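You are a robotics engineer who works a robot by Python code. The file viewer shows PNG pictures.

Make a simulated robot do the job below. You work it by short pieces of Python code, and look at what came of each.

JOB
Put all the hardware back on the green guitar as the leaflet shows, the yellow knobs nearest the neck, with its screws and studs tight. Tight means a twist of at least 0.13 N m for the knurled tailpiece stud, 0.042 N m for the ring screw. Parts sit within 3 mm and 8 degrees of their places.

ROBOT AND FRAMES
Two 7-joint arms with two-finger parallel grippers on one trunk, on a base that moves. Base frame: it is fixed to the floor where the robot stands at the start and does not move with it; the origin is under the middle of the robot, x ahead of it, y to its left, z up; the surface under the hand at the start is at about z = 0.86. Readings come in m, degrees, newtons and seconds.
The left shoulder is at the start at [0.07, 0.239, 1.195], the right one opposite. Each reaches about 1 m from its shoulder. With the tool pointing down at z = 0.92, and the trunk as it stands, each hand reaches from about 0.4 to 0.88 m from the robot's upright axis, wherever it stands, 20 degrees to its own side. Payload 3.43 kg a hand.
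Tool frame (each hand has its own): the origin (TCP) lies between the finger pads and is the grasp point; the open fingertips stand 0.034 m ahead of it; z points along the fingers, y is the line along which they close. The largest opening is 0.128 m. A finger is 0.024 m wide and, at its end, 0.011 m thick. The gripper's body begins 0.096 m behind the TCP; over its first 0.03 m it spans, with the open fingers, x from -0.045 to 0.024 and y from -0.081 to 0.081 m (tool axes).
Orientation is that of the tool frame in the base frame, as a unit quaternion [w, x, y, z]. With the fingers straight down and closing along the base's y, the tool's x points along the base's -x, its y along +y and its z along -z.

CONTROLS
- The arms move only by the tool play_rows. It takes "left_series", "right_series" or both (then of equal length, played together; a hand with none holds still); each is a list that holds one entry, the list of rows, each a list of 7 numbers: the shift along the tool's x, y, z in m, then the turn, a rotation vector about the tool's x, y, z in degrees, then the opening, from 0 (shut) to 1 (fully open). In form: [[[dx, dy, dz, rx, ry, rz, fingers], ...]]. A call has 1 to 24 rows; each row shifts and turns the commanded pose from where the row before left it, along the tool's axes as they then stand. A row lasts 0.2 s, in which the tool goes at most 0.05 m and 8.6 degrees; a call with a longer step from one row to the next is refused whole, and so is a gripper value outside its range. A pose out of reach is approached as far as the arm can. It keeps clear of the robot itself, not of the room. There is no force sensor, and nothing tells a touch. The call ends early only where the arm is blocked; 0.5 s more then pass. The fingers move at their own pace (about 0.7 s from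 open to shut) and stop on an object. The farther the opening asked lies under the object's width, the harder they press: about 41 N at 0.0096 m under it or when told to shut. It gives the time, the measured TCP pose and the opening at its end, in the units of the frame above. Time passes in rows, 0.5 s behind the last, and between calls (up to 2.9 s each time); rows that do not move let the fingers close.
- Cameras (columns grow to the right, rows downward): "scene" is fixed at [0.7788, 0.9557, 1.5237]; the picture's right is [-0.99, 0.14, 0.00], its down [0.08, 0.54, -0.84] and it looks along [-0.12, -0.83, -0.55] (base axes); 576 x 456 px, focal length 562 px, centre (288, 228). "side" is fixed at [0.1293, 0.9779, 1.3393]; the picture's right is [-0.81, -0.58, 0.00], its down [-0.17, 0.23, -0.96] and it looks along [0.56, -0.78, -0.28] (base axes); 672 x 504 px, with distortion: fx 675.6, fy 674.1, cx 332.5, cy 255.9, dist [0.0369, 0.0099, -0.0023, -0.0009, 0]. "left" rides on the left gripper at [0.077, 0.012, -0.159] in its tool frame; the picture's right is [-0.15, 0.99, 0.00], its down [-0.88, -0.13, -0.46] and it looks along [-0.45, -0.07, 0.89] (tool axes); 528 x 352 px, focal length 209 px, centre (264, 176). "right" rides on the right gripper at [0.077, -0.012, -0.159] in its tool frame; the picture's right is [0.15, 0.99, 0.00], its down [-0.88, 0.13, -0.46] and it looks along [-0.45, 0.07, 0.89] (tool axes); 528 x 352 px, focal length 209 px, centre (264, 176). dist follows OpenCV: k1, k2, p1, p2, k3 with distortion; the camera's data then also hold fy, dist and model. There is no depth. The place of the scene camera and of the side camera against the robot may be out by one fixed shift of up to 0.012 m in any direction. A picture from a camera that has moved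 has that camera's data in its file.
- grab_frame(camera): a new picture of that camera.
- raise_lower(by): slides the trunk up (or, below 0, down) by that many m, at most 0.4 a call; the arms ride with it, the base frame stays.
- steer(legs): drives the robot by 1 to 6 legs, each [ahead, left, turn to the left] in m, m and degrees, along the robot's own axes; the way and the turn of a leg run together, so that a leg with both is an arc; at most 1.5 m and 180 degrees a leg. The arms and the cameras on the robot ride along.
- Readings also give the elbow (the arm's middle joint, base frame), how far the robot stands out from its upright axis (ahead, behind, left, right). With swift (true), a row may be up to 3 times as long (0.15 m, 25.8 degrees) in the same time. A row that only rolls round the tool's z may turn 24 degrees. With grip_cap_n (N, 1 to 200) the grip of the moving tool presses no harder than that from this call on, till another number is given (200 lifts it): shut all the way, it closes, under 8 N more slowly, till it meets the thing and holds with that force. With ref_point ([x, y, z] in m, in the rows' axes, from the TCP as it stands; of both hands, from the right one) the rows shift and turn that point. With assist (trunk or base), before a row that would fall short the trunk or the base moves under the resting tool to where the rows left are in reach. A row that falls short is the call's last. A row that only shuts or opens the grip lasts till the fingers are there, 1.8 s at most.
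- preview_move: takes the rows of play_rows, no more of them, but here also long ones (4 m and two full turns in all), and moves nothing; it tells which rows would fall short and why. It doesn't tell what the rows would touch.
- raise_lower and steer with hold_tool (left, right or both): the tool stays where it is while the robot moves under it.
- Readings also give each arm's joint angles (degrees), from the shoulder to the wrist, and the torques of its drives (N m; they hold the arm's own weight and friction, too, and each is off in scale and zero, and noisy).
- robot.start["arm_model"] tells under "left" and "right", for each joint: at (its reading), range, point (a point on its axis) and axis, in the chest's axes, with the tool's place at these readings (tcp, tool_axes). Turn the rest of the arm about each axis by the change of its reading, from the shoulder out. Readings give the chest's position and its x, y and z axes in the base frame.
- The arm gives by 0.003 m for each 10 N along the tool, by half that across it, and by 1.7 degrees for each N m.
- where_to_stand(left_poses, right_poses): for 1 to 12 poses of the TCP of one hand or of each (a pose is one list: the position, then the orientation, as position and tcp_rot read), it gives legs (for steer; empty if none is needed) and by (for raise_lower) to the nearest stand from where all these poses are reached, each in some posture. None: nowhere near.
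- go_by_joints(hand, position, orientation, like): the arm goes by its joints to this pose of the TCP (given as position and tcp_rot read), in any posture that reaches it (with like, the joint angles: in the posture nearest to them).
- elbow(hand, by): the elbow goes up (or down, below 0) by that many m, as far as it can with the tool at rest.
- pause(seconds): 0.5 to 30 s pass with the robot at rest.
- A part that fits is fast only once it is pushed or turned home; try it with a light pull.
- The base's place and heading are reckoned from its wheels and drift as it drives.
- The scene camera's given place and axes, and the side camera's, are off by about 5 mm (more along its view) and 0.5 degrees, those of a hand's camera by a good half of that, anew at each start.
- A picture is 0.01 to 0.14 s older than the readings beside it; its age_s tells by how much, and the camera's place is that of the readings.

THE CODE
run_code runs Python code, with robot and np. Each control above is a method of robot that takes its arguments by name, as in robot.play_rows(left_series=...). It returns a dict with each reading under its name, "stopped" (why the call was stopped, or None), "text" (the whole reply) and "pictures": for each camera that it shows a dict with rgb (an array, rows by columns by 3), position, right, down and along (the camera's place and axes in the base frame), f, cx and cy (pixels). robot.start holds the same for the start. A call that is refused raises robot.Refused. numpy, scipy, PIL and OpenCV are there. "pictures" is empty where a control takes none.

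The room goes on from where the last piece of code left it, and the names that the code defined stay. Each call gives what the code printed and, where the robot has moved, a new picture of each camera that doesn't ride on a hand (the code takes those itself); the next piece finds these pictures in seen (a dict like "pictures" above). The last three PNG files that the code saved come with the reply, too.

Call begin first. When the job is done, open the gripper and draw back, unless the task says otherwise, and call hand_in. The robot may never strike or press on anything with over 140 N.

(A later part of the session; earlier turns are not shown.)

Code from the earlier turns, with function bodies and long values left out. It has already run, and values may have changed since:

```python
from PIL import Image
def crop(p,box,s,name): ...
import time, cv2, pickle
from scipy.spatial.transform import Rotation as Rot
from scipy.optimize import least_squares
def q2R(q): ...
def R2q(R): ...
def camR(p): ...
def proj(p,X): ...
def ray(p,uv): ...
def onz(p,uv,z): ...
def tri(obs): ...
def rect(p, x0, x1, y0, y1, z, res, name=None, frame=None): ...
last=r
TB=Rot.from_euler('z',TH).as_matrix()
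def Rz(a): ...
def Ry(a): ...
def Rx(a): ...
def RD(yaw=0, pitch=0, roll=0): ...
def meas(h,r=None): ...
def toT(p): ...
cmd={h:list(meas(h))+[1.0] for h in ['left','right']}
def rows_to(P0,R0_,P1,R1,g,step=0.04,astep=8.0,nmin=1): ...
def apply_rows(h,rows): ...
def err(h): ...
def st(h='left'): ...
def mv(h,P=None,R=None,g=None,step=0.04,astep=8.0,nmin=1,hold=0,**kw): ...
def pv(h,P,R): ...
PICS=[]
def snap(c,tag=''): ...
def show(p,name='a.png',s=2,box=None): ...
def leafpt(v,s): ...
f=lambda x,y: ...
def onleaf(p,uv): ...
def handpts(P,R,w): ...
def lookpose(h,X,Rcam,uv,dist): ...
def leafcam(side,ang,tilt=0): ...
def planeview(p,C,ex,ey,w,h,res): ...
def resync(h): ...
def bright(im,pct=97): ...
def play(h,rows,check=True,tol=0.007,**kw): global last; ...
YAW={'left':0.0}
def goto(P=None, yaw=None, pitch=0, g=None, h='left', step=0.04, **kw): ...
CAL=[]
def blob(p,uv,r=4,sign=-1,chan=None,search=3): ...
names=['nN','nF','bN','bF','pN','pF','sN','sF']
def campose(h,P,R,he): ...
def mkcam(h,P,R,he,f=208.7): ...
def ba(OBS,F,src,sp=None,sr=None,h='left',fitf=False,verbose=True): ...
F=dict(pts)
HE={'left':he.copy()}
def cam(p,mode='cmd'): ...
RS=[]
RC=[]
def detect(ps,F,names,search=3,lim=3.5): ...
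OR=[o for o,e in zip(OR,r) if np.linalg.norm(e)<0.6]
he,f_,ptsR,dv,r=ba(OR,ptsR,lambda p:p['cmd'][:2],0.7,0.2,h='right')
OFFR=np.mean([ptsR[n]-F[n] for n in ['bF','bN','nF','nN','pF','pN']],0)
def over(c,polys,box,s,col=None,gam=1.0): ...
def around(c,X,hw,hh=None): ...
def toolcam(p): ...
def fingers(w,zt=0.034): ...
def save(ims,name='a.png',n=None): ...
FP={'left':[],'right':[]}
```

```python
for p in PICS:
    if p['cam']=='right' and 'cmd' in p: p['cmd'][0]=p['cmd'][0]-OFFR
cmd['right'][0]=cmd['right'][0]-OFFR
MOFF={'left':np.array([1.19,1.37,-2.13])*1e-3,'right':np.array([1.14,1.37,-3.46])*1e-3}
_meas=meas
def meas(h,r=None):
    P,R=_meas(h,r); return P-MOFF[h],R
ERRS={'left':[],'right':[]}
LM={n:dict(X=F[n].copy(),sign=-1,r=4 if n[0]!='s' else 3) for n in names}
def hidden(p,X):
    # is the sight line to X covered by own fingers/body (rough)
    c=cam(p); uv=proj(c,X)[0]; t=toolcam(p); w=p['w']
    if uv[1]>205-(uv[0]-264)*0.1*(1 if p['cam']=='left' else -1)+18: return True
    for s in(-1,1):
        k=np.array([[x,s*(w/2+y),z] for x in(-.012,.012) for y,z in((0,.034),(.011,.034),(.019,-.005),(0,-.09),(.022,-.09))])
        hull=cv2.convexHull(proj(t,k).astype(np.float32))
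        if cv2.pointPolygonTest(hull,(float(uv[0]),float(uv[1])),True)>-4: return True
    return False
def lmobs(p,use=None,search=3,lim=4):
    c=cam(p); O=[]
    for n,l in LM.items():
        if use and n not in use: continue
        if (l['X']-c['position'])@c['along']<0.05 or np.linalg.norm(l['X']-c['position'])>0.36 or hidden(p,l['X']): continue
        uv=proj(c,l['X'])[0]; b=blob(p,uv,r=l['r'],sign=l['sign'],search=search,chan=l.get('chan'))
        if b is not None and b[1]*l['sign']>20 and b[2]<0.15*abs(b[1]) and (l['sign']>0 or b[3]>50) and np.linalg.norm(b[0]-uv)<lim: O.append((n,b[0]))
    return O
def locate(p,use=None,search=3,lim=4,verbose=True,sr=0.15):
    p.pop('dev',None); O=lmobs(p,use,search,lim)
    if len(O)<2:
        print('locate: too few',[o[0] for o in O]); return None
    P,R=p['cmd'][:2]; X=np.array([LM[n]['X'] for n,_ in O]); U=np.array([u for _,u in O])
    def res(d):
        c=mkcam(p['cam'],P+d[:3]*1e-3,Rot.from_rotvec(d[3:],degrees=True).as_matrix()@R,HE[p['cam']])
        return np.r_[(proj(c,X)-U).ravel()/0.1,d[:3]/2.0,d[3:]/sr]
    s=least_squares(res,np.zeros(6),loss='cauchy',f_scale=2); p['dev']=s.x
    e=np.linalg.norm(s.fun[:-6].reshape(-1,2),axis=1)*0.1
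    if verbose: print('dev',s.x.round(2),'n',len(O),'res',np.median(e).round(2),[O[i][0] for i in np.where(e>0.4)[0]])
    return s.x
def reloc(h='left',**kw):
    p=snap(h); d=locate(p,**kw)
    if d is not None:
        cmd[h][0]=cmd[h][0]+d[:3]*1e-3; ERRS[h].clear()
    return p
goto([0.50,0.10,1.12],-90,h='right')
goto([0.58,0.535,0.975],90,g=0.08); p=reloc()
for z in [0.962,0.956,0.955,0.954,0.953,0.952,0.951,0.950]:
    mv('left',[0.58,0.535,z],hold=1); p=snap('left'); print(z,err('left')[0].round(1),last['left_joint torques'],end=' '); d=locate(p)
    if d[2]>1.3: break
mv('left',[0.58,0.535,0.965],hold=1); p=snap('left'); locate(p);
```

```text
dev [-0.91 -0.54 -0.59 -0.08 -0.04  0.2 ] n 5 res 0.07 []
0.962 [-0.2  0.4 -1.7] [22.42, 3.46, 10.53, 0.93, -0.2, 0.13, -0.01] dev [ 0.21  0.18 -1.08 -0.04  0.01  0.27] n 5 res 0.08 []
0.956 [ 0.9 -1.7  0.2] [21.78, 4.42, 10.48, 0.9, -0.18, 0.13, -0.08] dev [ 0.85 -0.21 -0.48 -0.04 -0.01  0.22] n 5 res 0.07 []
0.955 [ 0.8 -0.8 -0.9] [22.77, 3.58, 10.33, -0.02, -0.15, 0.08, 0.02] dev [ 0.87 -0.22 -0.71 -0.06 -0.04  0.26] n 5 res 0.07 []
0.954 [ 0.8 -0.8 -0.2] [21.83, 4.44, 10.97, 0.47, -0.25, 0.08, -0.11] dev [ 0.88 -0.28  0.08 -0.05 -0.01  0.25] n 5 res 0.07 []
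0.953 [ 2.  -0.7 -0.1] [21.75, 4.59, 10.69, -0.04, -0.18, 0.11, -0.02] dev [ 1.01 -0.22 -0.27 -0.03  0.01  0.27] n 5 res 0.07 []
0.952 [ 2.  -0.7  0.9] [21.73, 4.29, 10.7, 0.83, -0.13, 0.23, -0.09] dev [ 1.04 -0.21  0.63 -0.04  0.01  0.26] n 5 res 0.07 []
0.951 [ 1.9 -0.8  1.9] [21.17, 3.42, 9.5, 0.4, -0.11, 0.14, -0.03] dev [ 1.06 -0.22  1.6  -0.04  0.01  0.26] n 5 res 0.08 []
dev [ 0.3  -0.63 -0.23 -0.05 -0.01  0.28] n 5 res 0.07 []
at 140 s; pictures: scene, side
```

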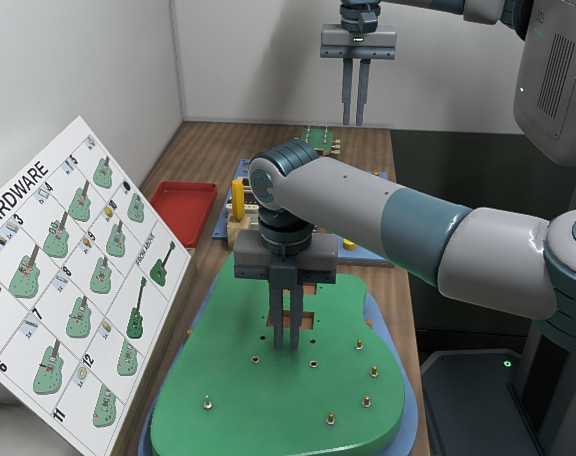

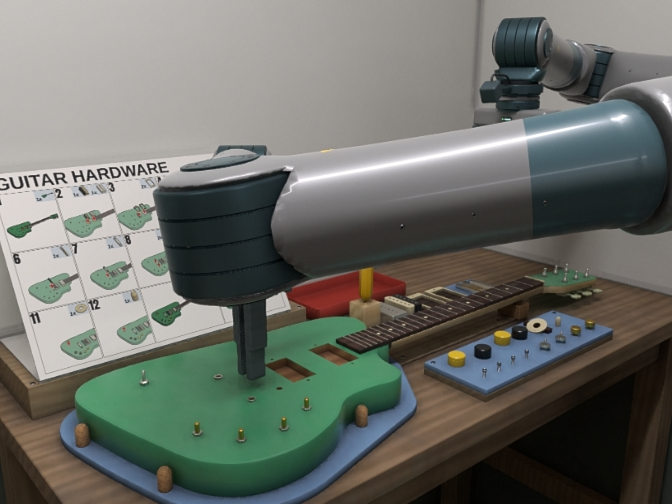

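```python
TIP=0.0343
g4=lambda x,y:(110+x/4,20+y/4)
A,B,C=[cam(p) for p in RS[3:6]]
T2={'rA_N':[(595,237),(277,147),(457,551)],'rA_F':[(559,530),(285,383),(605,652)],'rB_N':[(817,272),(447,174),(538,443)],'rB_F':[(750,555),(437,405),(691,559)],
'br_N':[(325,218),(78,133),(385,663)],'br_F':[None,(105,343),(511,742)],'tp_N':[(212,183),None,(348,697)],'tp_F':[(232,473),(32,337),(485,779)],
'zb_N':[(980,415),(574,282),(670,398)],'zb_F':[None,(559,416),(764,474)],'zc_N':[(1044,426),(624,291),(702,360)],'zc_F':[(984,586),(606,424),(796,439)],
'ch_N':[(1209,407),(746,276),(758,242)],'ch_F':[(1132,571),(719,411),(853,330)],'t2a':[(1280,304),(817,203),(738,125)],'t2b':[(1128,622),(757,467),(930,312)],'t2c':[(157,493),None,(304,715)],'sd_top':[None,(971,437),(1063,146)],
't2corner':[(1319,277),(844,182),(738,88)],'chc1':[(1279,383),(797,256),(775,183)],'chc2':[(1170,601),(760,436),(905,307)],'chc3':[(1162,364),(702,241),(705,264)],'chc4':[(1068,590),(673,426),(835,383)],
'blk1':[(1416,470),(850,307),(856,165)],'blk2':[None,(958,328),(949,47)],'blk3':[(1312,604),(825,425),(932,245)]}
G={}
for n,v in T2.items():
    G[n],e=tri([(c,g4(*u)) for c,u in zip((A,B,C),v) if u]); print(n,G[n],np.abs(e).max())
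goto([0.58,0.45,1.10],90,g=1.0)
goto([0.36,-0.08,1.16],-60,h='right'); st('right'); print(TB.T@last['right_elbow'])
```

```text
rA_N [ 0.6636 -0.0164  0.8841] 0.8
rA_F [ 0.7485 -0.0163  0.8828] 0.6
rB_N [0.6632 0.0453 0.8834] 0.7
rB_F [0.7485 0.0457 0.8827] 0.6
br_N [ 0.6698 -0.0909  0.8769] 0.8
br_F [ 0.746  -0.0926  0.8737] 0.3
tp_N [ 0.6655 -0.1228  0.8724] 0.0
tp_F [ 0.7487 -0.1222  0.8724] 0.2
zb_N [0.6918 0.0964 0.8983] 0.7
zb_F [0.7426 0.0968 0.8974] 0.1
zc_N [0.6921 0.1153 0.8984] 0.7
zc_F [0.7421 0.1157 0.8982] 0.7
ch_N [0.6804 0.1593 0.8977] 0.9
ch_F [0.7306 0.1596 0.8971] 0.5
t2a [0.6519 0.1852 0.8711] 0.7
t2b [0.7578 0.1856 0.8709] 0.4
t2c [ 0.656  -0.0164  1.075 ] 97.0
sd_top [0.7049 0.21   1.0119] 0.3
t2corner [0.6436 0.194  0.8696] 1.0
chc1 [0.6717 0.1769 0.8958] 1.0
chc2 [0.7396 0.1782 0.8944] 0.7
chc3 [0.671  0.1413 0.8971] 0.6
chc4 [0.7389 0.1417 0.8986] 0.5
blk1 [0.6835 0.1917 0.9324] 1.1
blk2 [0.6855 0.2339 0.9225] 0.5
blk3 [0.7242 0.1945 0.9233] 0.9
Traceback (most recent call last):
  File "code22", line 15, in <module>
    goto([0.36,-0.08,1.16],-60,h='right'); st('right'); print(TB.T@last['right_elbow'])
    ~~~~^^^^^^^^^^^^^^^^^^^^^^^^^^^^^^^^^
  File "code14", line 30, in goto
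    r=play(h,rows,**kw); YAW[h]=y1; return r
  File "code14", line 8, in play
    if 'every row is in reach' not in t: raise RuntimeError('preview: '+t)
                                         ^^^^^^^^^^^^^^^^^^^^^^^^^^^^^^^^^
RuntimeError: preview: right hand would fall short: row 4, 5, 6 (row 4: joint 4 at its end (1 is at the shoulder); short by 0.025 m and 3.0 degrees; the last pose is in reach with the trunk moved by -0.15 m; with assist the robot looks for a place from which the rows are in reach)
at 142 s; pictures: scene, side
```

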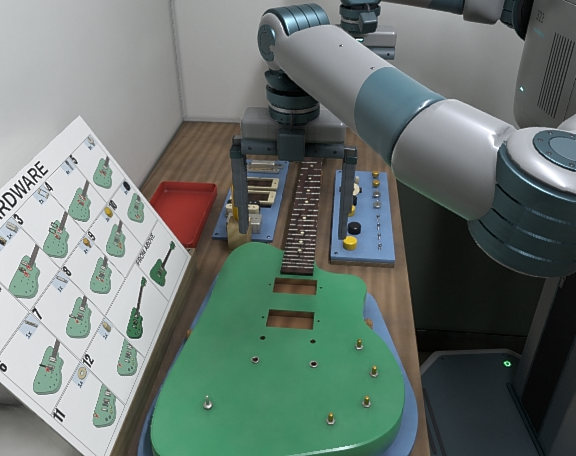

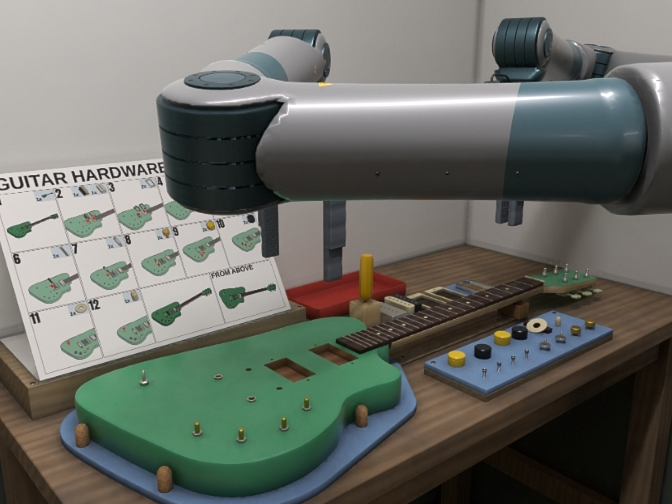

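```python
SH={'left':np.array([0.0845,0.351,1.275]),'right':np.array([0.153,-0.122,1.275])}
def worst_elbow(P,R,h='right'):
    W=P-R[:,2]*0.236; d=W-SH[h]; L=np.linalg.norm(d); a=(0.43**2-0.334**2+L*L)/(2*L); hh=np.sqrt(max(0.43**2-a*a,0)); e=d/L
    return (SH[h]+e*a)[1]-hh*np.sqrt(1-e[1]**2),L
def rmove(P,R,g=None,n=1):
    P0,R0_,_=cmd['right']; P=np.array(P,float); rv=Rot.from_matrix(R0_.T@R).as_rotvec()
    w=min(worst_elbow(P0+(P-P0)*t,R0_@Rot.from_rotvec(rv*t).as_matrix())[0] for t in np.linspace(0,1,11))
    if w<-0.325: raise RuntimeError(f'elbow near wall {w}')
    mv('right',P,R,g)
def rpark():
    c=cmd['right'][0]
    rmove([0.62,0.10,1.18],RD(0,20))
    rmove([0.76,0.06,1.42],RD(0,50))
    rmove([0.82,0.0,1.64],RD(0,70)); YAW['right']=0
rmove([0.56,0.10,1.13],RD(-30,0))
rpark(); st('right'); print(TB.T@last['right_elbow'])
LV2=[]
for yaw,P in [(90,[0.70,0.20,1.08]),(90,[0.70,0.10,1.00]),(45,[0.70,0.04,0.99]),(180,[0.66,0.06,1.0]),(270,[0.70,0.04,0.99])]:
    c=cmd['left'][0]
    goto([P[0],P[1],1.08],yaw); goto(P,yaw); mv('left',hold=1); LV2.append(snap('left','tray2')); print(err('left'),last['left_joint angles'])
    goto([P[0],P[1],1.08])
save([p['rgb'] for p in LV2],'a.png',3)
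```

```text
right P [ 0.8195 -0.003   1.6381] err mm [-0.5 -3.  -1.9] deg [ 0.25  0.15 -0.11] w 0.0124 J [128.6, 28.5, -79.1, 78.3, -121.1, 86.1, -126.9] T [22.04, -3.02, 7.64, -2.62, -1.47, -0.76, 0.12]
[ 0.4795 -0.2539  1.519 ]
(array([-0.2552, -1.0325, -0.87  ]), array([-0.1205, -0.3418,  0.0801])) [89.3, 12.2, -81.9, 80.5, -92.4, 97.4, -30.2]
(array([-1.1677,  2.1421, -2.47  ]), array([ 0.0905, -0.0703,  0.0801])) [84.1, 0.7, -86.3, 71.9, -97.1, 91.5, -27.3]
(array([-1.6373,  0.8262, -1.57  ]), array([ 0.2987,  0.17  , -0.2099])) [84.3, -7.5, -88.5, 63.5, -96.3, 89.7, -72.5]
(array([-0.5308, -0.1923, -1.77  ]), array([ 0.3268,  0.1565, -0.2911])) [83.1, -2.0, -86.1, 77.1, -98.0, 92.6, 69.9]
(array([-0.4479,  0.6134, -1.37  ]), array([ 0.4322, -0.1907, -0.2415])) [82.3, -7.6, -84.9, 63.7, -100.1, 92.0, 152.2]
at 175 s; pictures: scene, side, a.png
```

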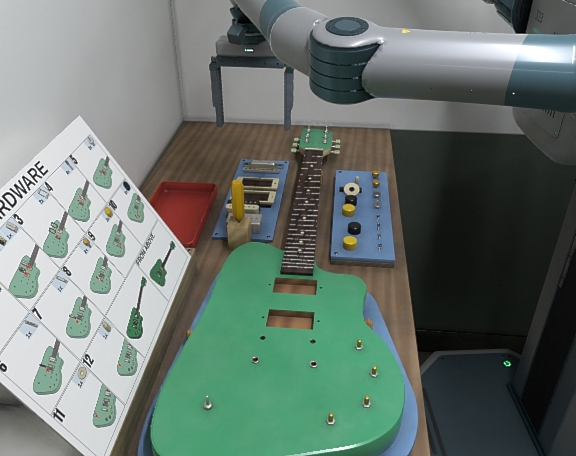

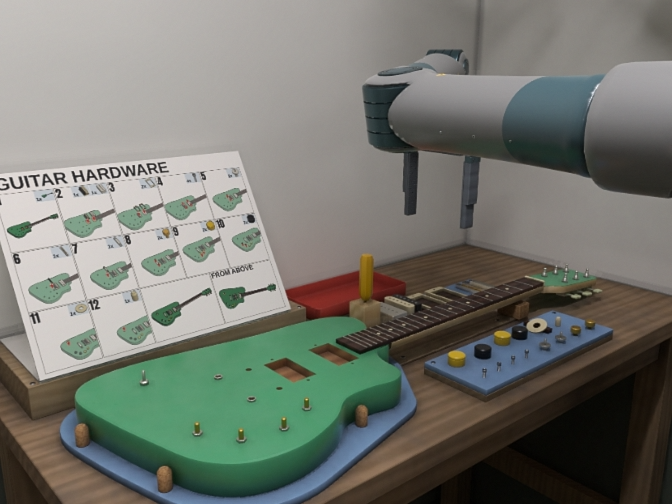

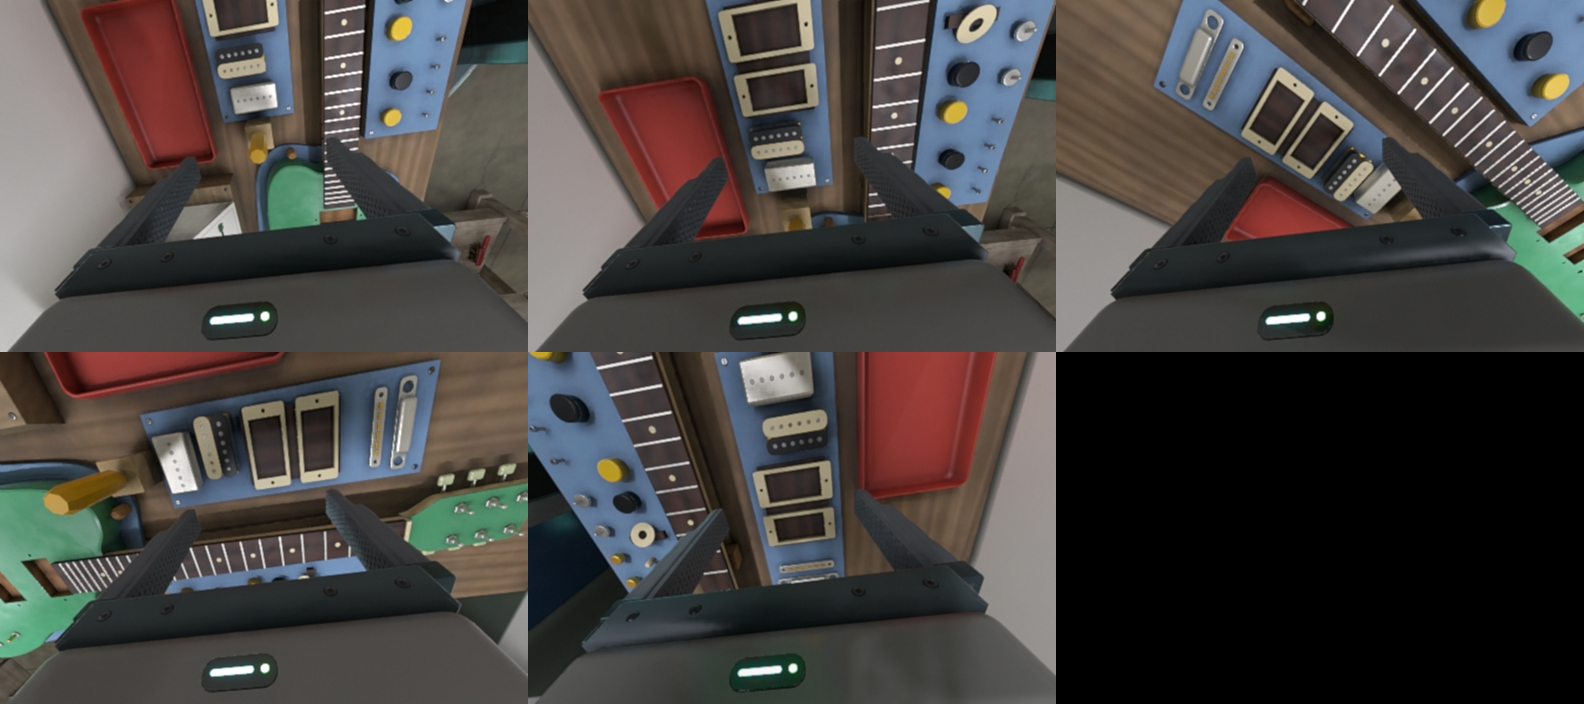

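```python
c=cam(RS[2])
for i,uv in enumerate([(689,116),(873,147),(1031,174),(1166,197),(1337,227),(1474,250),(1551,263)]):
    X=onz(c,(uv[0]/3,uv[1]/3),0.927); LM[f'd{i}']=dict(X=X,sign=1,r=4,chan=[.4,.4,.2]); print(X)
for n in ['rA_N','rA_F','rB_N','rB_F','br_N','br_F']: LM[n]=dict(X=G[n].copy(),sign=-1,r=3)
for n in ['zb_N','zb_F']: LM[n]=dict(X=G[n].copy(),sign=1,r=3)
for n in ['zc_N','zc_F','ch_N','ch_F']: LM[n]=dict(X=G[n].copy(),sign=-1,r=3,chan=[1,0,0])
from scipy.sparse import lil_matrix
def gba(ps,free,search=3,lim=4,sp=1.0,verbose=True,rounds=2):
    for it in range(rounds):
        O=[(i,n,uv) for i,p in enumerate(ps) for n,uv in lmobs(p,search=search,lim=lim if it==0 else 1.5)]
        fr=[n for n in free if sum(o[1]==n for o in O)>=2]; O=[o for o in O if o[1] in fr or o[1] not in free]
        idx={n:i for i,n in enumerate(fr)}; nv=len(ps)
        byv=[[o for o in O if o[0]==i] for i in range(nv)]; O=[o for b in byv for o in b]
        X0=np.array([LM[n]['X']*1e3 for n in fr]).reshape(-1,3)
        def res(x):
            D=x[:6*nv].reshape(nv,6); Xs=x[6*nv:].reshape(-1,3); r=[]
            for i,p in enumerate(ps):
                if not byv[i]: continue
                c=mkcam(p['cam'],p['cmd'][0]+D[i,:3]*1e-3,Rot.from_rotvec(D[i,3:],degrees=True).as_matrix()@p['cmd'][1],HE[p['cam']])
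                X=np.array([Xs[idx[n]]*1e-3 if n in idx else LM[n]['X'] for _,n,_ in byv[i]])
                r.append((proj(c,X)-np.array([o[2] for o in byv[i]])).ravel()/0.12)
            return np.concatenate(r+[(D/np.array([sp]*3+[0.17]*3)).ravel(),(Xs-X0).ravel()/10])
        nx=6*nv+3*len(fr); Sp=lil_matrix((2*len(O)+nx,nx),dtype=int)
        for k,(i,n,_) in enumerate(O):
            Sp[2*k:2*k+2,6*i:6*i+6]=1
            if n in idx: Sp[2*k:2*k+2,6*nv+3*idx[n]:6*nv+3*idx[n]+3]=1
        for j in range(nx): Sp[2*len(O)+j,j]=1
        x0=np.r_[np.concatenate([p.get('dev',np.zeros(6)) for p in ps]),X0.ravel()]
        s=least_squares(res,x0,loss='soft_l1',jac_sparsity=Sp,max_nfev=150,x_scale='jac')
        for i,p in enumerate(ps): p['dev']=s.x[6*i:6*i+6]
        for n in fr: LM[n]['X']=s.x[6*nv+3*idx[n]:6*nv+3*idx[n]+3]*1e-3
        e=np.linalg.norm(s.fun[:2*len(O)].reshape(-1,2),axis=1)*0.12
    if verbose:
        for n in fr: 
            ee=[x for x,o in zip(e,O) if o[1]==n]; print(n,LM[n]['X'],len(ee),np.median(ee).round(2))
        for i,p in enumerate(ps): print(p['id'],p['cam'],len(byv[i]),p['dev'].round(2))
t=time.time()
gba(CAL+RC+RS+LV2,[n for n in LM if n not in names],search=3,lim=4.5,rounds=3); print(time.time()-t)
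```

```text
[ 0.5817 -0.0282  0.927 ]
[0.5813 0.031  0.927 ]
[0.5811 0.0839 0.927 ]
[0.5808 0.1305 0.927 ]
[0.5807 0.1917 0.927 ]
[0.5804 0.2423 0.927 ]
[0.5802 0.2714 0.927 ]
d0 [ 0.5813 -0.0282  0.9263] 2 0.02
d1 [0.5812 0.0313 0.9262] 6 0.04
d2 [0.5811 0.0843 0.9259] 8 0.05
d3 [0.581  0.1316 0.9257] 7 0.06
d4 [0.5809 0.1931 0.9253] 6 0.04
d5 [0.5808 0.2444 0.9254] 6 0.02
d6 [0.5809 0.2738 0.9252] 4 0.04
rA_N [ 0.6639 -0.0172  0.8828] 6 0.07
rA_F [ 0.7492 -0.017   0.8827] 6 0.09
rB_N [0.6639 0.0449 0.8825] 7 0.04
rB_F [0.749  0.0452 0.8824] 6 0.04
br_N [ 0.6701 -0.0903  0.8792] 5 0.04
br_F [ 0.7445 -0.0904  0.879 ] 3 0.04
zb_N [0.6928 0.0965 0.8964] 9 0.09
zb_F [0.743  0.0966 0.8961] 8 0.05
zc_N [0.6932 0.1152 0.8968] 8 0.08
zc_F [0.7432 0.1152 0.8969] 7 0.05
ch_N [0.6814 0.1592 0.8967] 8 0.1
ch_F [0.7315 0.1589 0.8971] 8 0.17
12 left 7 [-0.92 -0.15  1.08 -0.01  0.02  0.06]
13 left 8 [ 0.24  0.52  0.38  0.07 -0.07  0.04]
14 left 7 [ 0.17  0.24 -0.21  0.   -0.06 -0.07]
15 left 8 [ 0.3  -0.5  -0.52 -0.05  0.07  0.02]
16 left 8 [ 0.16  0.06 -0.88  0.   -0.1   0.  ]
17 left 9 [-0.38 -0.34 -0.12  0.    0.17 -0.21]
18 left 8 [-0.31  0.42  0.38  0.02 -0.01  0.32]
19 left 5 [ 0.51  0.02  0.29  0.01 -0.04 -0.  ]
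20 left 8 [ 0.01 -0.21 -0.15  0.03  0.02 -0.14]
27 right 7 [ 0.06  0.58 -2.71  0.23  0.03 -0.35]
28 right 10 [ 0.4   0.21 -1.1  -0.13  0.02 -0.32]
29 right 5 [ 0.37  0.12 -0.98  0.02 -0.04 -0.28]
30 right 6 [-0.11 -0.45 -1.18  0.05 -0.04 -0.36]
31 right 7 [-0.71  0.12 -1.38 -0.06  0.18 -0.55]
32 right 10 [-0.1   0.08 -1.04 -0.01 -0.03 -0.32]
33 right 5 [ 0.71  0.39 -1.6   0.01 -0.02 -0.19]
21 right 4 [ 0.24  0.23  0.89  0.05 -0.04 -0.07]
22 right 0 [0. 0. 0. 0. 0. 0.]
23 right 15 [-0.1  -0.42  0.38  0.02 -0.01 -0.13]
24 right 9 [ 0.81 -1.   -0.16  0.07 -0.09 -0.15]
25 right 8 [ 0.07 -0.34 -0.06 -0.09  0.04 -0.17]
26 right 9 [ 0.19  0.52 -0.44 -0.07 -0.05 -0.22]
49 left 9 [ 0.23 -0.79  0.45 -0.13 -0.05  0.35]
50 left 12 [-0.29  1.84 -0.07 -0.08 -0.    0.4 ]
51 left 15 [-0.63  0.99 -0.46  0.12  0.23  0.12]
52 left 15 [ 0.31  0.52  0.44  0.01  0.04 -0.04]
53 left 14 [ 0.4   0.55 -0.41  0.09 -0.1   0.04]
19.418746948242188
at 175 s; pictures: none, as the robot has not moved
```

```python
def top(p,u,v,z,hw,res=0.0001,hv=None,grid=0.01,gam=1.0):
    # rectified view; picture right = +u, picture up = +v (a true view from above)
    hv=hv or hw; c=cam(p) if 'cmd' in p else p
    im=planeview(c,np.array([u,v,z])+np.array([res,-res,0])*0.5,np.array([1.,0,0]),np.array([0,-1.,0]),2*hw,2*hv,res)
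    if gam!=1: im=((im/255.)**gam*255).astype(np.uint8)
    return np.ascontiguousarray(im)
def draw(im,u,v,res,polys,col=(255,0,0)):
    H,W=im.shape[:2]
    for pl in polys:
        pl=np.array(pl)[:,:2]; uv=np.stack([(pl[:,0]-u)/res+W/2-0.5,H/2-(pl[:,1]-v)/res-0.5],1)
        if len(uv)==1: cv2.drawMarker(im,tuple(int(round(x)) for x in uv[0]),col,cv2.MARKER_CROSS,11,1)
        else: cv2.polylines(im,[np.round(uv*16).astype(np.int32)],False,col,1,cv2.LINE_AA,4)
    return im
def rectp(u,v,a,b,z=0,ang=0):
    k=np.array([[-a,-b,0],[a,-b,0],[a,b,0],[-a,b,0],[-a,-b,0]])/2
    return k@Rz(ang).T+[u,v,z]
def circ(u,v,d,z=0,n=33):
    t=np.linspace(0,2*np.pi,n); return np.stack([u+d/2*np.cos(t),v+d/2*np.sin(t),np.full(n,z)],1)
ZT=0.9183; CN=(F['nN']+F['nF'])/2; CB=(F['bN']+F['bF'])/2; print(CN,CB)
ims=[]
for p in (CAL[3],CAL[6],RC[3]):
    ims.append(draw(top(p,0.581,0.432,ZT,0.05,0.00018,0.07),0.581,0.432,0.00018,[rectp(*CN[:2],.070,.038),rectp(*CB[:2],.070,.038)]))
CH=(LM['ch_N']['X']+LM['ch_F']['X'])/2; ZB=sum(LM[n]['X'] for n in['zb_N','zb_F','zc_N','zc_F'])/4; print(CH,ZB)
for p in (LV2[1],LV2[4],RS[4]):
    ims.append(draw(top(p,0.712,0.135,0.8965,0.05,0.00018,0.055),0.712,0.135,0.00018,[rectp(*CH[:2],.068,.036),rectp(*ZB[:2],.068,.036)]))
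save(ims,'a.png',3)
```

```text
[0.5808 0.392  0.9182] [0.5809 0.4718 0.9183]
[0.7064 0.1591 0.8969] [0.7181 0.1059 0.8966]
at 175 s; pictures: a.png
```

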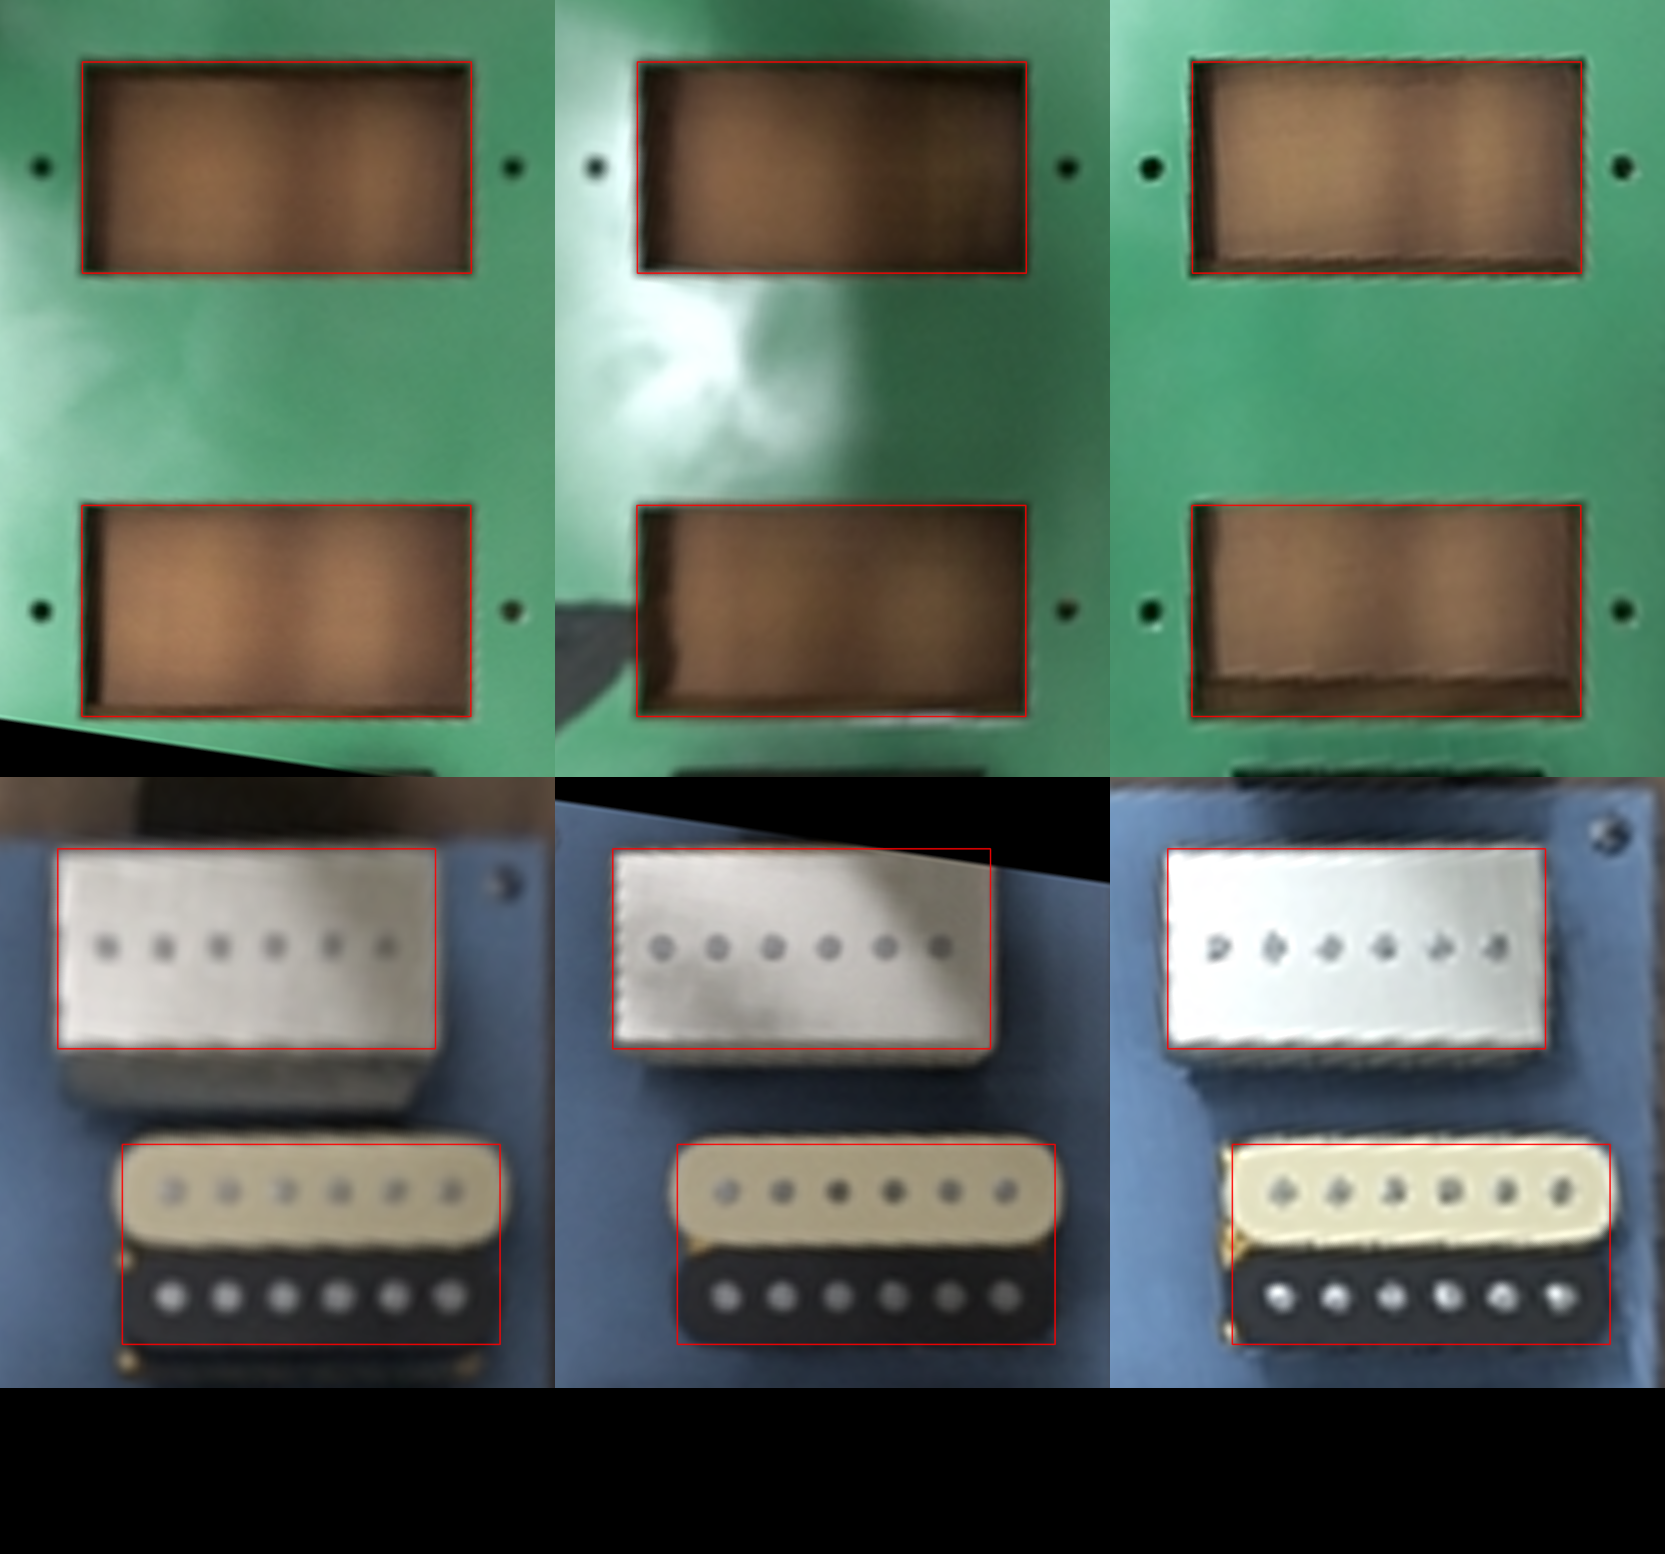

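```python
print('red rim',onz(cam(RS[4]),g4(385,490),0.885),onz(cam(RS[4]),g4(870,552),0.885))
WMAX=0.1277
def G_(w): return float(np.clip(w/WMAX,0,1))
def truepose(p):
    d=p.get('dev',np.zeros(6)); return p['cmd'][0]+d[:3]*1e-3, Rot.from_rotvec(d[3:],degrees=True).as_matrix()@p['cmd'][1]
def servo(P,tol=0.25,n=4,h='left',axes=(1,1,1),verbose=True,gain=0.9,**kw):
    # bring the true TCP (by vision) to P; returns last picture
    P=np.array(P,float)
    for i in range(n):
        p=snap(h); d=locate(p,verbose=False,**kw)
        if d is None: return p
        e=(P-truepose(p)[0])*np.array(axes)
        if verbose: print('servo e',(e*1000).round(2),'rot',d[3:].round(2))
        if np.abs(e).max()*1000<tol or i==n-1: return p
        mv(h,cmd[h][0]+gain*e,hold=1)
goto([CH[0],CH[1]-0.01,1.08],270,g=G_(0.086))
goto([CH[0],CH[1],0.95]); p=reloc()
zg=0.8965-0.010+TIP
goto([CH[0],CH[1],0.935],step=0.01); p=servo([CH[0],CH[1],0.935],n=2)
show(p,'a.png',3,(100,30,430,260))
```

```text
red rim [0.7881 0.0251 0.885 ] [0.7856 0.2405 0.885 ]
dev [-0.21  0.91  0.52 -0.01 -0.06  0.17] n 10 res 0.27 ['d5', 'd6', 'zb_N', 'zb_F']
servo e [-0.5   0.45  0.67] rot [ 0.45 -0.09  0.08]
servo e [-0.42 -0.39  0.39] rot [ 0.52 -0.15  0.1 ]
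at 179 s; pictures: scene, side, a.png
```

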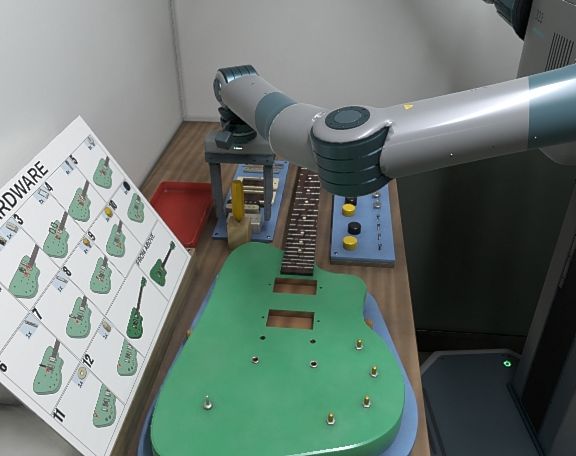

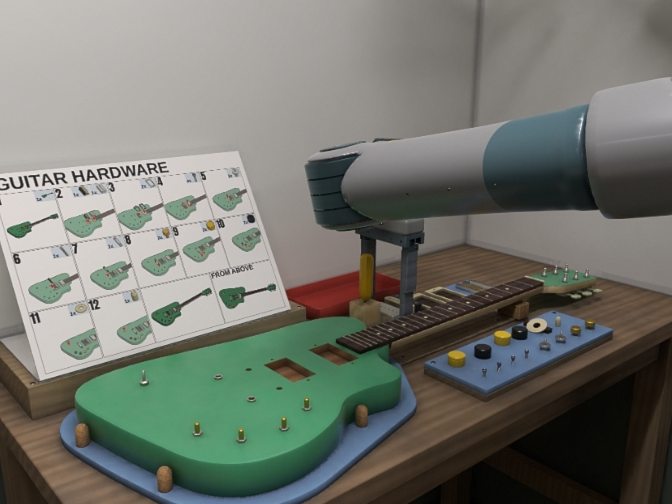

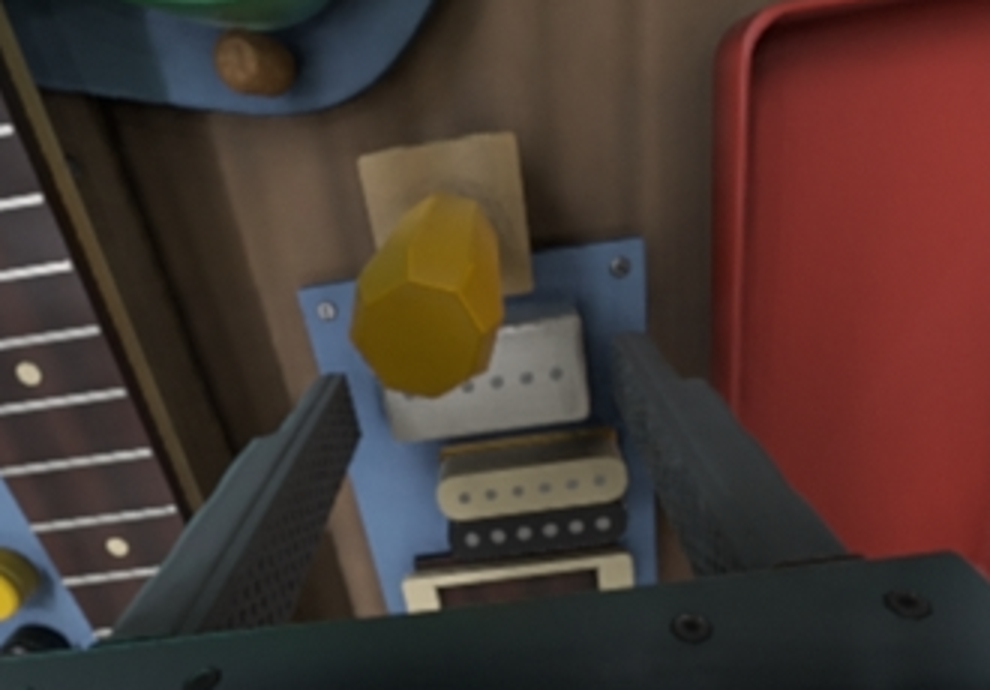

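```python
def resid(p):
    c=cam(p); print({n:(uv-proj(c,LM[n]['X'])[0]).round(2).tolist() for n,uv in lmobs(p)})
resid(p)
def grip(w,cap,h='left',hold=3):
    g=G_(w); r=play(h,[[0,0,0,0,0,0,g]]*(1+hold),grip_cap_n=cap); print('width',r[h+'_gripper_width']); return r
c=cmd['left'][0]
mv('left',c+[0,0,zg-0.935],step=0.005,hold=1); pg0=snap('left'); locate(pg0); print(truepose(pg0)[0])
grip(0,15); pg1=snap('left'); locate(pg1)
mv('left',cmd['left'][0]+[0,0,0.02],step=0.005); 
mv('left',cmd['left'][0]+[0,-0.015,0.03],step=0.015); st()
mv('left',[CH[0],CH[1]-0.02,1.09],step=0.03); p=snap('left')
save([over(cam(pg1),[],(180,90,350,200),4),over(cam(p),[],(180,90,350,200),4)])
```

```text
{'d3': [-0.0, -0.0], 'd4': [-0.03, 0.45], 'd5': [-0.48, -0.63], 'd6': [-0.02, -0.09], 'zb_N': [-0.0, 0.25], 'zb_F': [0.04, 0.58], 'zc_N': [-0.21, -0.01], 'zc_F': [-0.25, -0.1], 'ch_F': [0.1, -0.19]}
dev [ 0.31 -0.08 -0.7   0.61 -0.11  0.  ] n 9 res 0.28 ['d4', 'zb_F', 'zc_F']
[0.7063 0.1594 0.9207]
width 0.0695
dev [ 0.74  0.08 -0.48  0.38  0.06  0.12] n 9 res 0.18 ['zb_F']
left P [0.7062 0.1429 0.9685] err mm [ 0.2 -1.5 -2.9] deg [0.14 0.18 0.08] w 0.0695 J [80.5, 5.1, -84.8, 73.6, -100.5, 91.5, 149.8] T [31.08, -0.77, 10.86, 0.91, -0.05, 0.29, -0.04]
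at 186 s; pictures: scene, side, a.png
```

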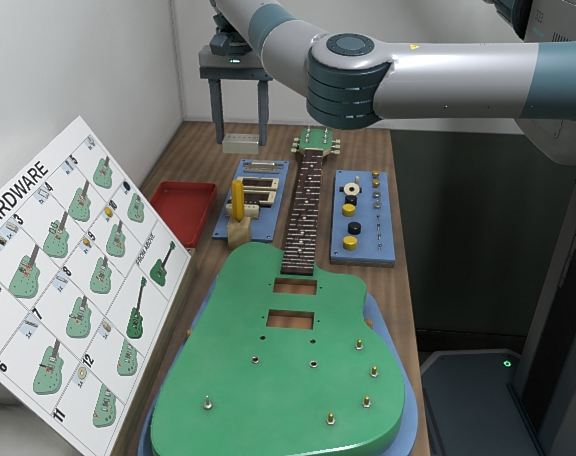

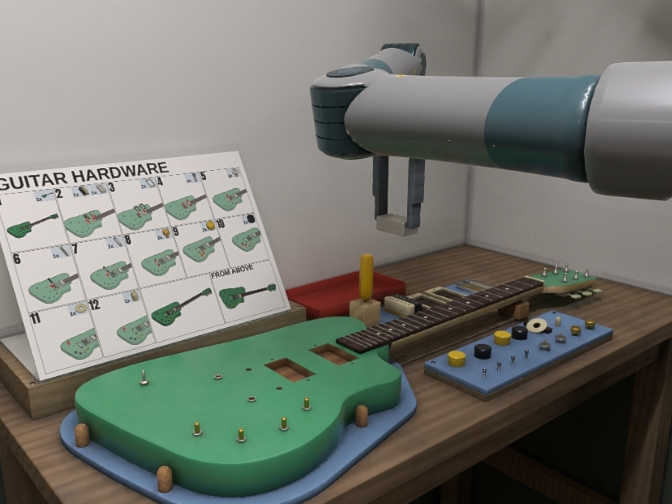

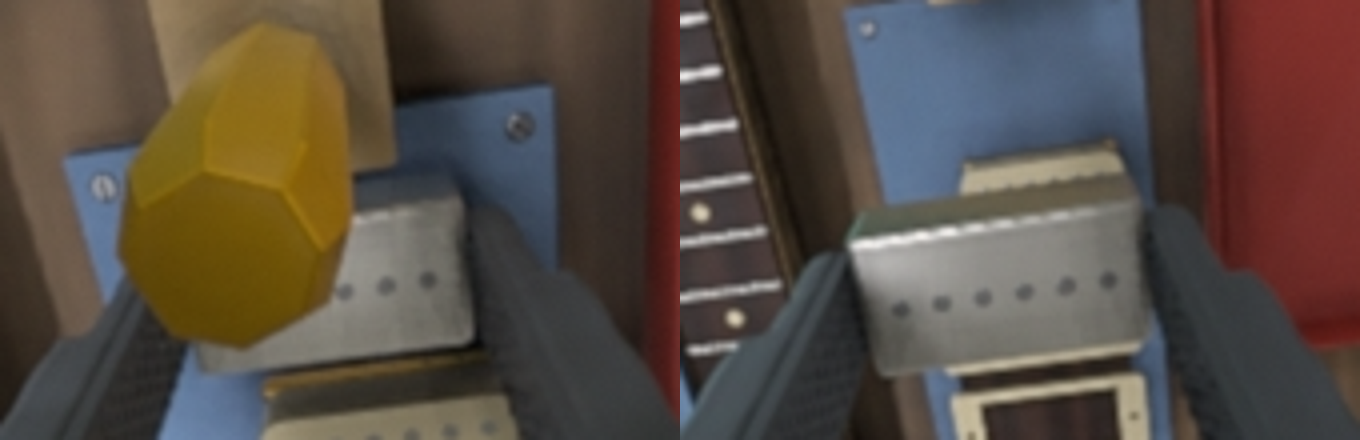

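```python
for n in ['ch_N','ch_F']: LM.pop(n)
def inhand_dots(p,pts,sign=-1,chan=None,r=3,fixz=None):
    # pts: nominal tool-frame points; returns their measured tool-frame positions at the nominal z
    t=toolcam(p); out=[]
    for X in pts:
        b=blob(p,proj(t,X)[0],r=r,sign=sign,chan=chan,search=2)
        out.append(onz(t,b[0],X[2]))
    return np.array(out)
goto([0.60,0.25,1.09]); goto([CN[0],CN[1],1.02]); goto([CN[0],CN[1],0.985],step=0.015); p=reloc(use=['bN','bF','pN','pF','sN','sF','d6','d5','d4','d3'])
ztop=0.9207-0.8969
dots=np.array([[0,y,ztop] for y in np.linspace(-0.025,0.025,6)])
D=inhand_dots(p,dots); print(D*1000, D.mean(0)*1000, np.degrees(np.polyfit(D[:,1],D[:,0],1)[0]), np.polyfit(np.arange(6),D[:,1],1)[0])
resid(p)
save([over(cam(p),[rectp(*CN[:2],.070,.038,ZT)],(130,10,400,210),4)])
```

```text
dev [-0.46 -0.23  0.17  0.05  0.03 -0.09] n 3 res 0.13 ['bN']
[[ -0.515  -25.543   23.8   ]
 [ -0.8531 -14.9936  23.8   ]
 [ -0.9087  -5.1517  23.8   ]
 [ -0.8595   4.686   23.8   ]
 [ -0.7722  14.8733  23.8   ]
 [ -0.8113  24.8882  23.8   ]] [-0.7866 -0.2068 23.8   ] -0.19632255677214333 0.010045546037988315
{'bN': [-0.42, -0.51], 'bF': [0.06, -0.03], 'pN': [0.02, 0.13]}
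at 191 s; pictures: scene, side, a.png
```

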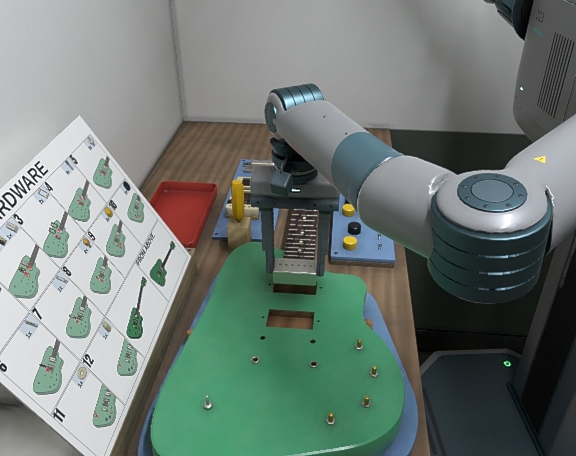

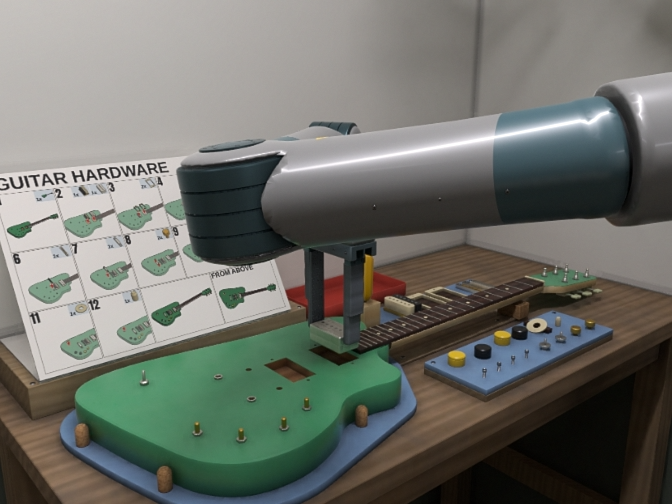

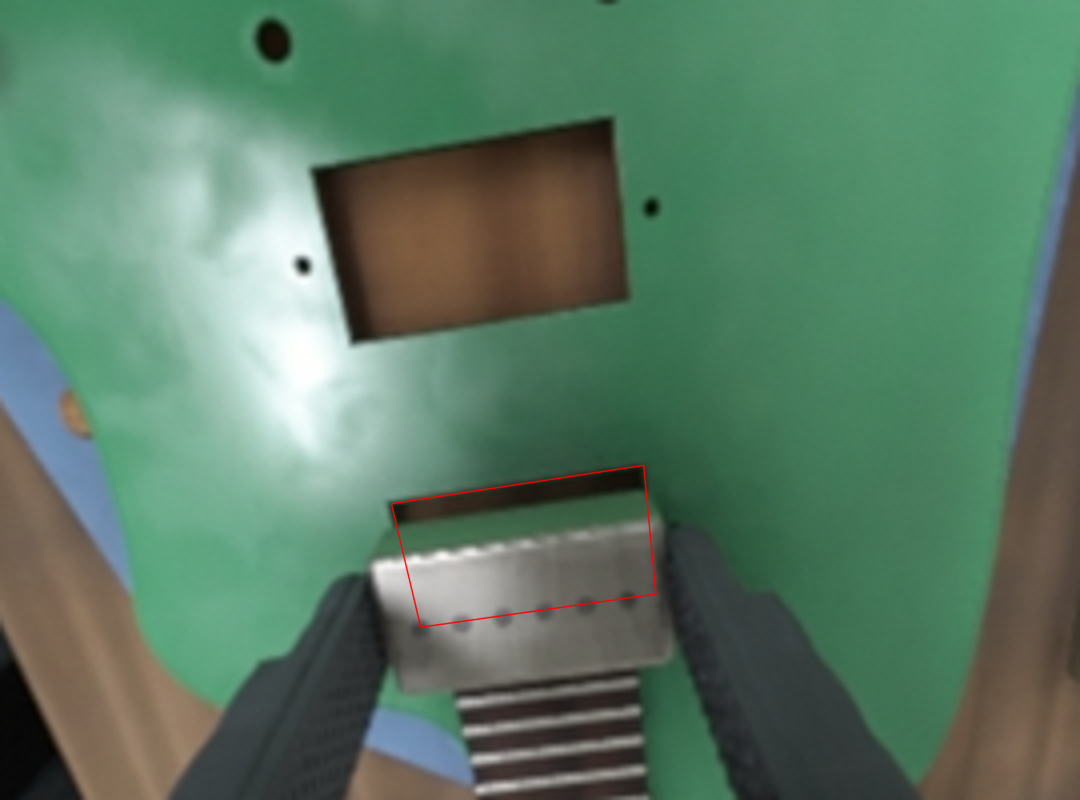

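```python
def blob2(p,c,X,d,sign=-1,chan=None,search=3,margin=2.5):
    # round spot of diameter d (m) on a level plane at X; ellipse shape from the projection
    im=p['rgb'].astype(float); g=im[...,1] if chan is None else im@np.array(chan)
    uv=proj(c,X)[0]; J=np.stack([proj(c,X+[d/2,0,0])[0]-uv,proj(c,X+[0,d/2,0])[0]-uv],1)
    sv=np.linalg.svd(J)[1]; r=int(np.ceil(sv[0]+margin)); x,y=int(uv[0]),int(uv[1])
    if x<r+search or y<r+search or x>g.shape[1]-r-search-1 or y>g.shape[0]-r-search-1: return None
    s0=max(0.9,sv.mean()*0.6); dg=cv2.GaussianBlur(g,(0,0),s0)-cv2.GaussianBlur(g,(0,0),s0*2.2)
    w=sign*dg[y-search:y+search+1,x-search:x+search+1]; j,i=np.unravel_index(np.argmax(w),w.shape); x+=i-search; y+=j-search
    yy,xx=np.mgrid[-r:r+1,-r:r+1]; W=g[y-r:y+r+1,x-r:x+r+1]; Ji=np.linalg.inv(J)
    def dist(cx,cy,k):
        a=Ji[0,0]*(xx-cx)+Ji[0,1]*(yy-cy); b=Ji[1,0]*(xx-cx)+Ji[1,1]*(yy-cy); rho=np.hypot(a,b)+1e-9
        rr=np.hypot(xx-cx,yy-cy)+1e-9
        return (rho-k)*np.where(rr>0.3,rr/rho,sv.mean())
    M=dist(0,0,1)<margin
    def m(q): 
        f=1/(1+np.exp(np.clip(dist(q[0],q[1],q[3])/q[4],-30,30))); bg=q[5]+q[6]*xx+q[7]*yy
        return bg*(1-f)+(q[5]+q[2])*f
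    s=least_squares(lambda q:(m(q)-W)[M],[0,0,sign*60,1,0.5,np.median(W),0,0],bounds=([-2,-2,-400,.55,.15,-50,-30,-30],[2,2,400,1.5,1.2,400,30,30]))
    q=s.x
    return np.array([x+q[0]+0.5,y+q[1]+0.5]),q[2],np.sqrt(np.mean(s.fun**2)),q[5],q[3]*d
for n,l in LM.items():
    l['d']={'n':.0035,'b':.0035,'p':.0064,'s':.006,'d':.006,'r':.004,'z':.005}[n[0]]; l['m']=1.8 if n[0] in 'sz' else 2.6
for n in('br_N','br_F'): LM[n]['d']=0.004; LM[n]['m']=1.8
def lmobs(p,use=None,search=3,lim=4):
    c=cam(p); O=[]
    for n,l in LM.items():
        if use and n not in use: continue
        if (l['X']-c['position'])@c['along']<0.05 or np.linalg.norm(l['X']-c['position'])>0.36 or hidden(p,l['X']): continue
        uv=proj(c,l['X'])[0]; b=blob2(p,c,l['X'],l['d'],sign=l['sign'],search=search,chan=l.get('chan'),margin=l['m'])
        if b is not None and b[1]*l['sign']>20 and b[2]<0.15*abs(b[1]) and (l['sign']>0 or b[3]>50) and np.linalg.norm(b[0]-uv)<lim: O.append((n,b[0]))
    return O
BODY=['nN','nF','bN','bF','pN','pF','sN','sF','d6','d5','d4','d3']
for n in names: print(n,[round(blob2(q,cam(q),LM[n]['X'],LM[n]['d'],margin=LM[n]['m'])[4]*1000,2) for q in (CAL[3],CAL[8],RC[3]) if blob2(q,cam(q),LM[n]['X'],LM[n]['d'])])
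p=snap('left'); locate(p,use=BODY); resid(p)
tgt=np.array([CN[0],CN[1]+0.0008,0.9715])
goto(tgt+[0,0,0.004],step=0.005); goto(tgt,step=0.002)
p=servo(tgt,tol=0.2,n=5,use=['bN','bF','pN','pF'],axes=(1,1,0)); resid(p); print(truepose(p)[0])
save([over(cam(p),[rectp(*CN[:2],.070,.038,ZT)[:2]],(190,100,330,200),7)])
```

```text
nN [np.float64(3.48), np.float64(3.38), np.float64(3.79)]
nF [np.float64(3.6), np.float64(3.52), np.float64(3.89)]
bN [np.float64(3.2), np.float64(3.41), np.float64(3.97)]
bF [np.float64(3.04), np.float64(3.08), np.float64(3.87)]
pN [np.float64(6.98), np.float64(7.34), np.float64(8.13)]
pF [np.float64(6.92), np.float64(7.12), np.float64(8.03)]
sN [np.float64(6.0), np.float64(6.85)]
sF [np.float64(5.84), np.float64(7.01), np.float64(8.21)]
dev [ 0.42 -0.22 -0.83 -0.02 -0.02  0.24] n 3 res 0.06 []
{'bN': [0.0, 0.06], 'bF': [-0.04, 0.02], 'pN': [0.03, -0.08]}
servo e [-0.36  0.79  0.  ] rot [-0.   -0.02  0.3 ]
servo e [-0.29  0.26  0.  ] rot [-0.03 -0.02  0.27]
servo e [-0.27  0.22  0.  ] rot [-0.02 -0.02  0.28]
servo e [ 0.64 -1.    0.  ] rot [-0.03 -0.02  0.32]
servo e [-0.51 -0.    0.  ] rot [-0.02 -0.02  0.29]
{'bN': [-0.01, 0.02], 'bF': [-0.01, 0.03], 'pN': [0.02, -0.04]}
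[0.5813 0.3928 0.9695]
at 195 s; pictures: scene, side, a.png
```

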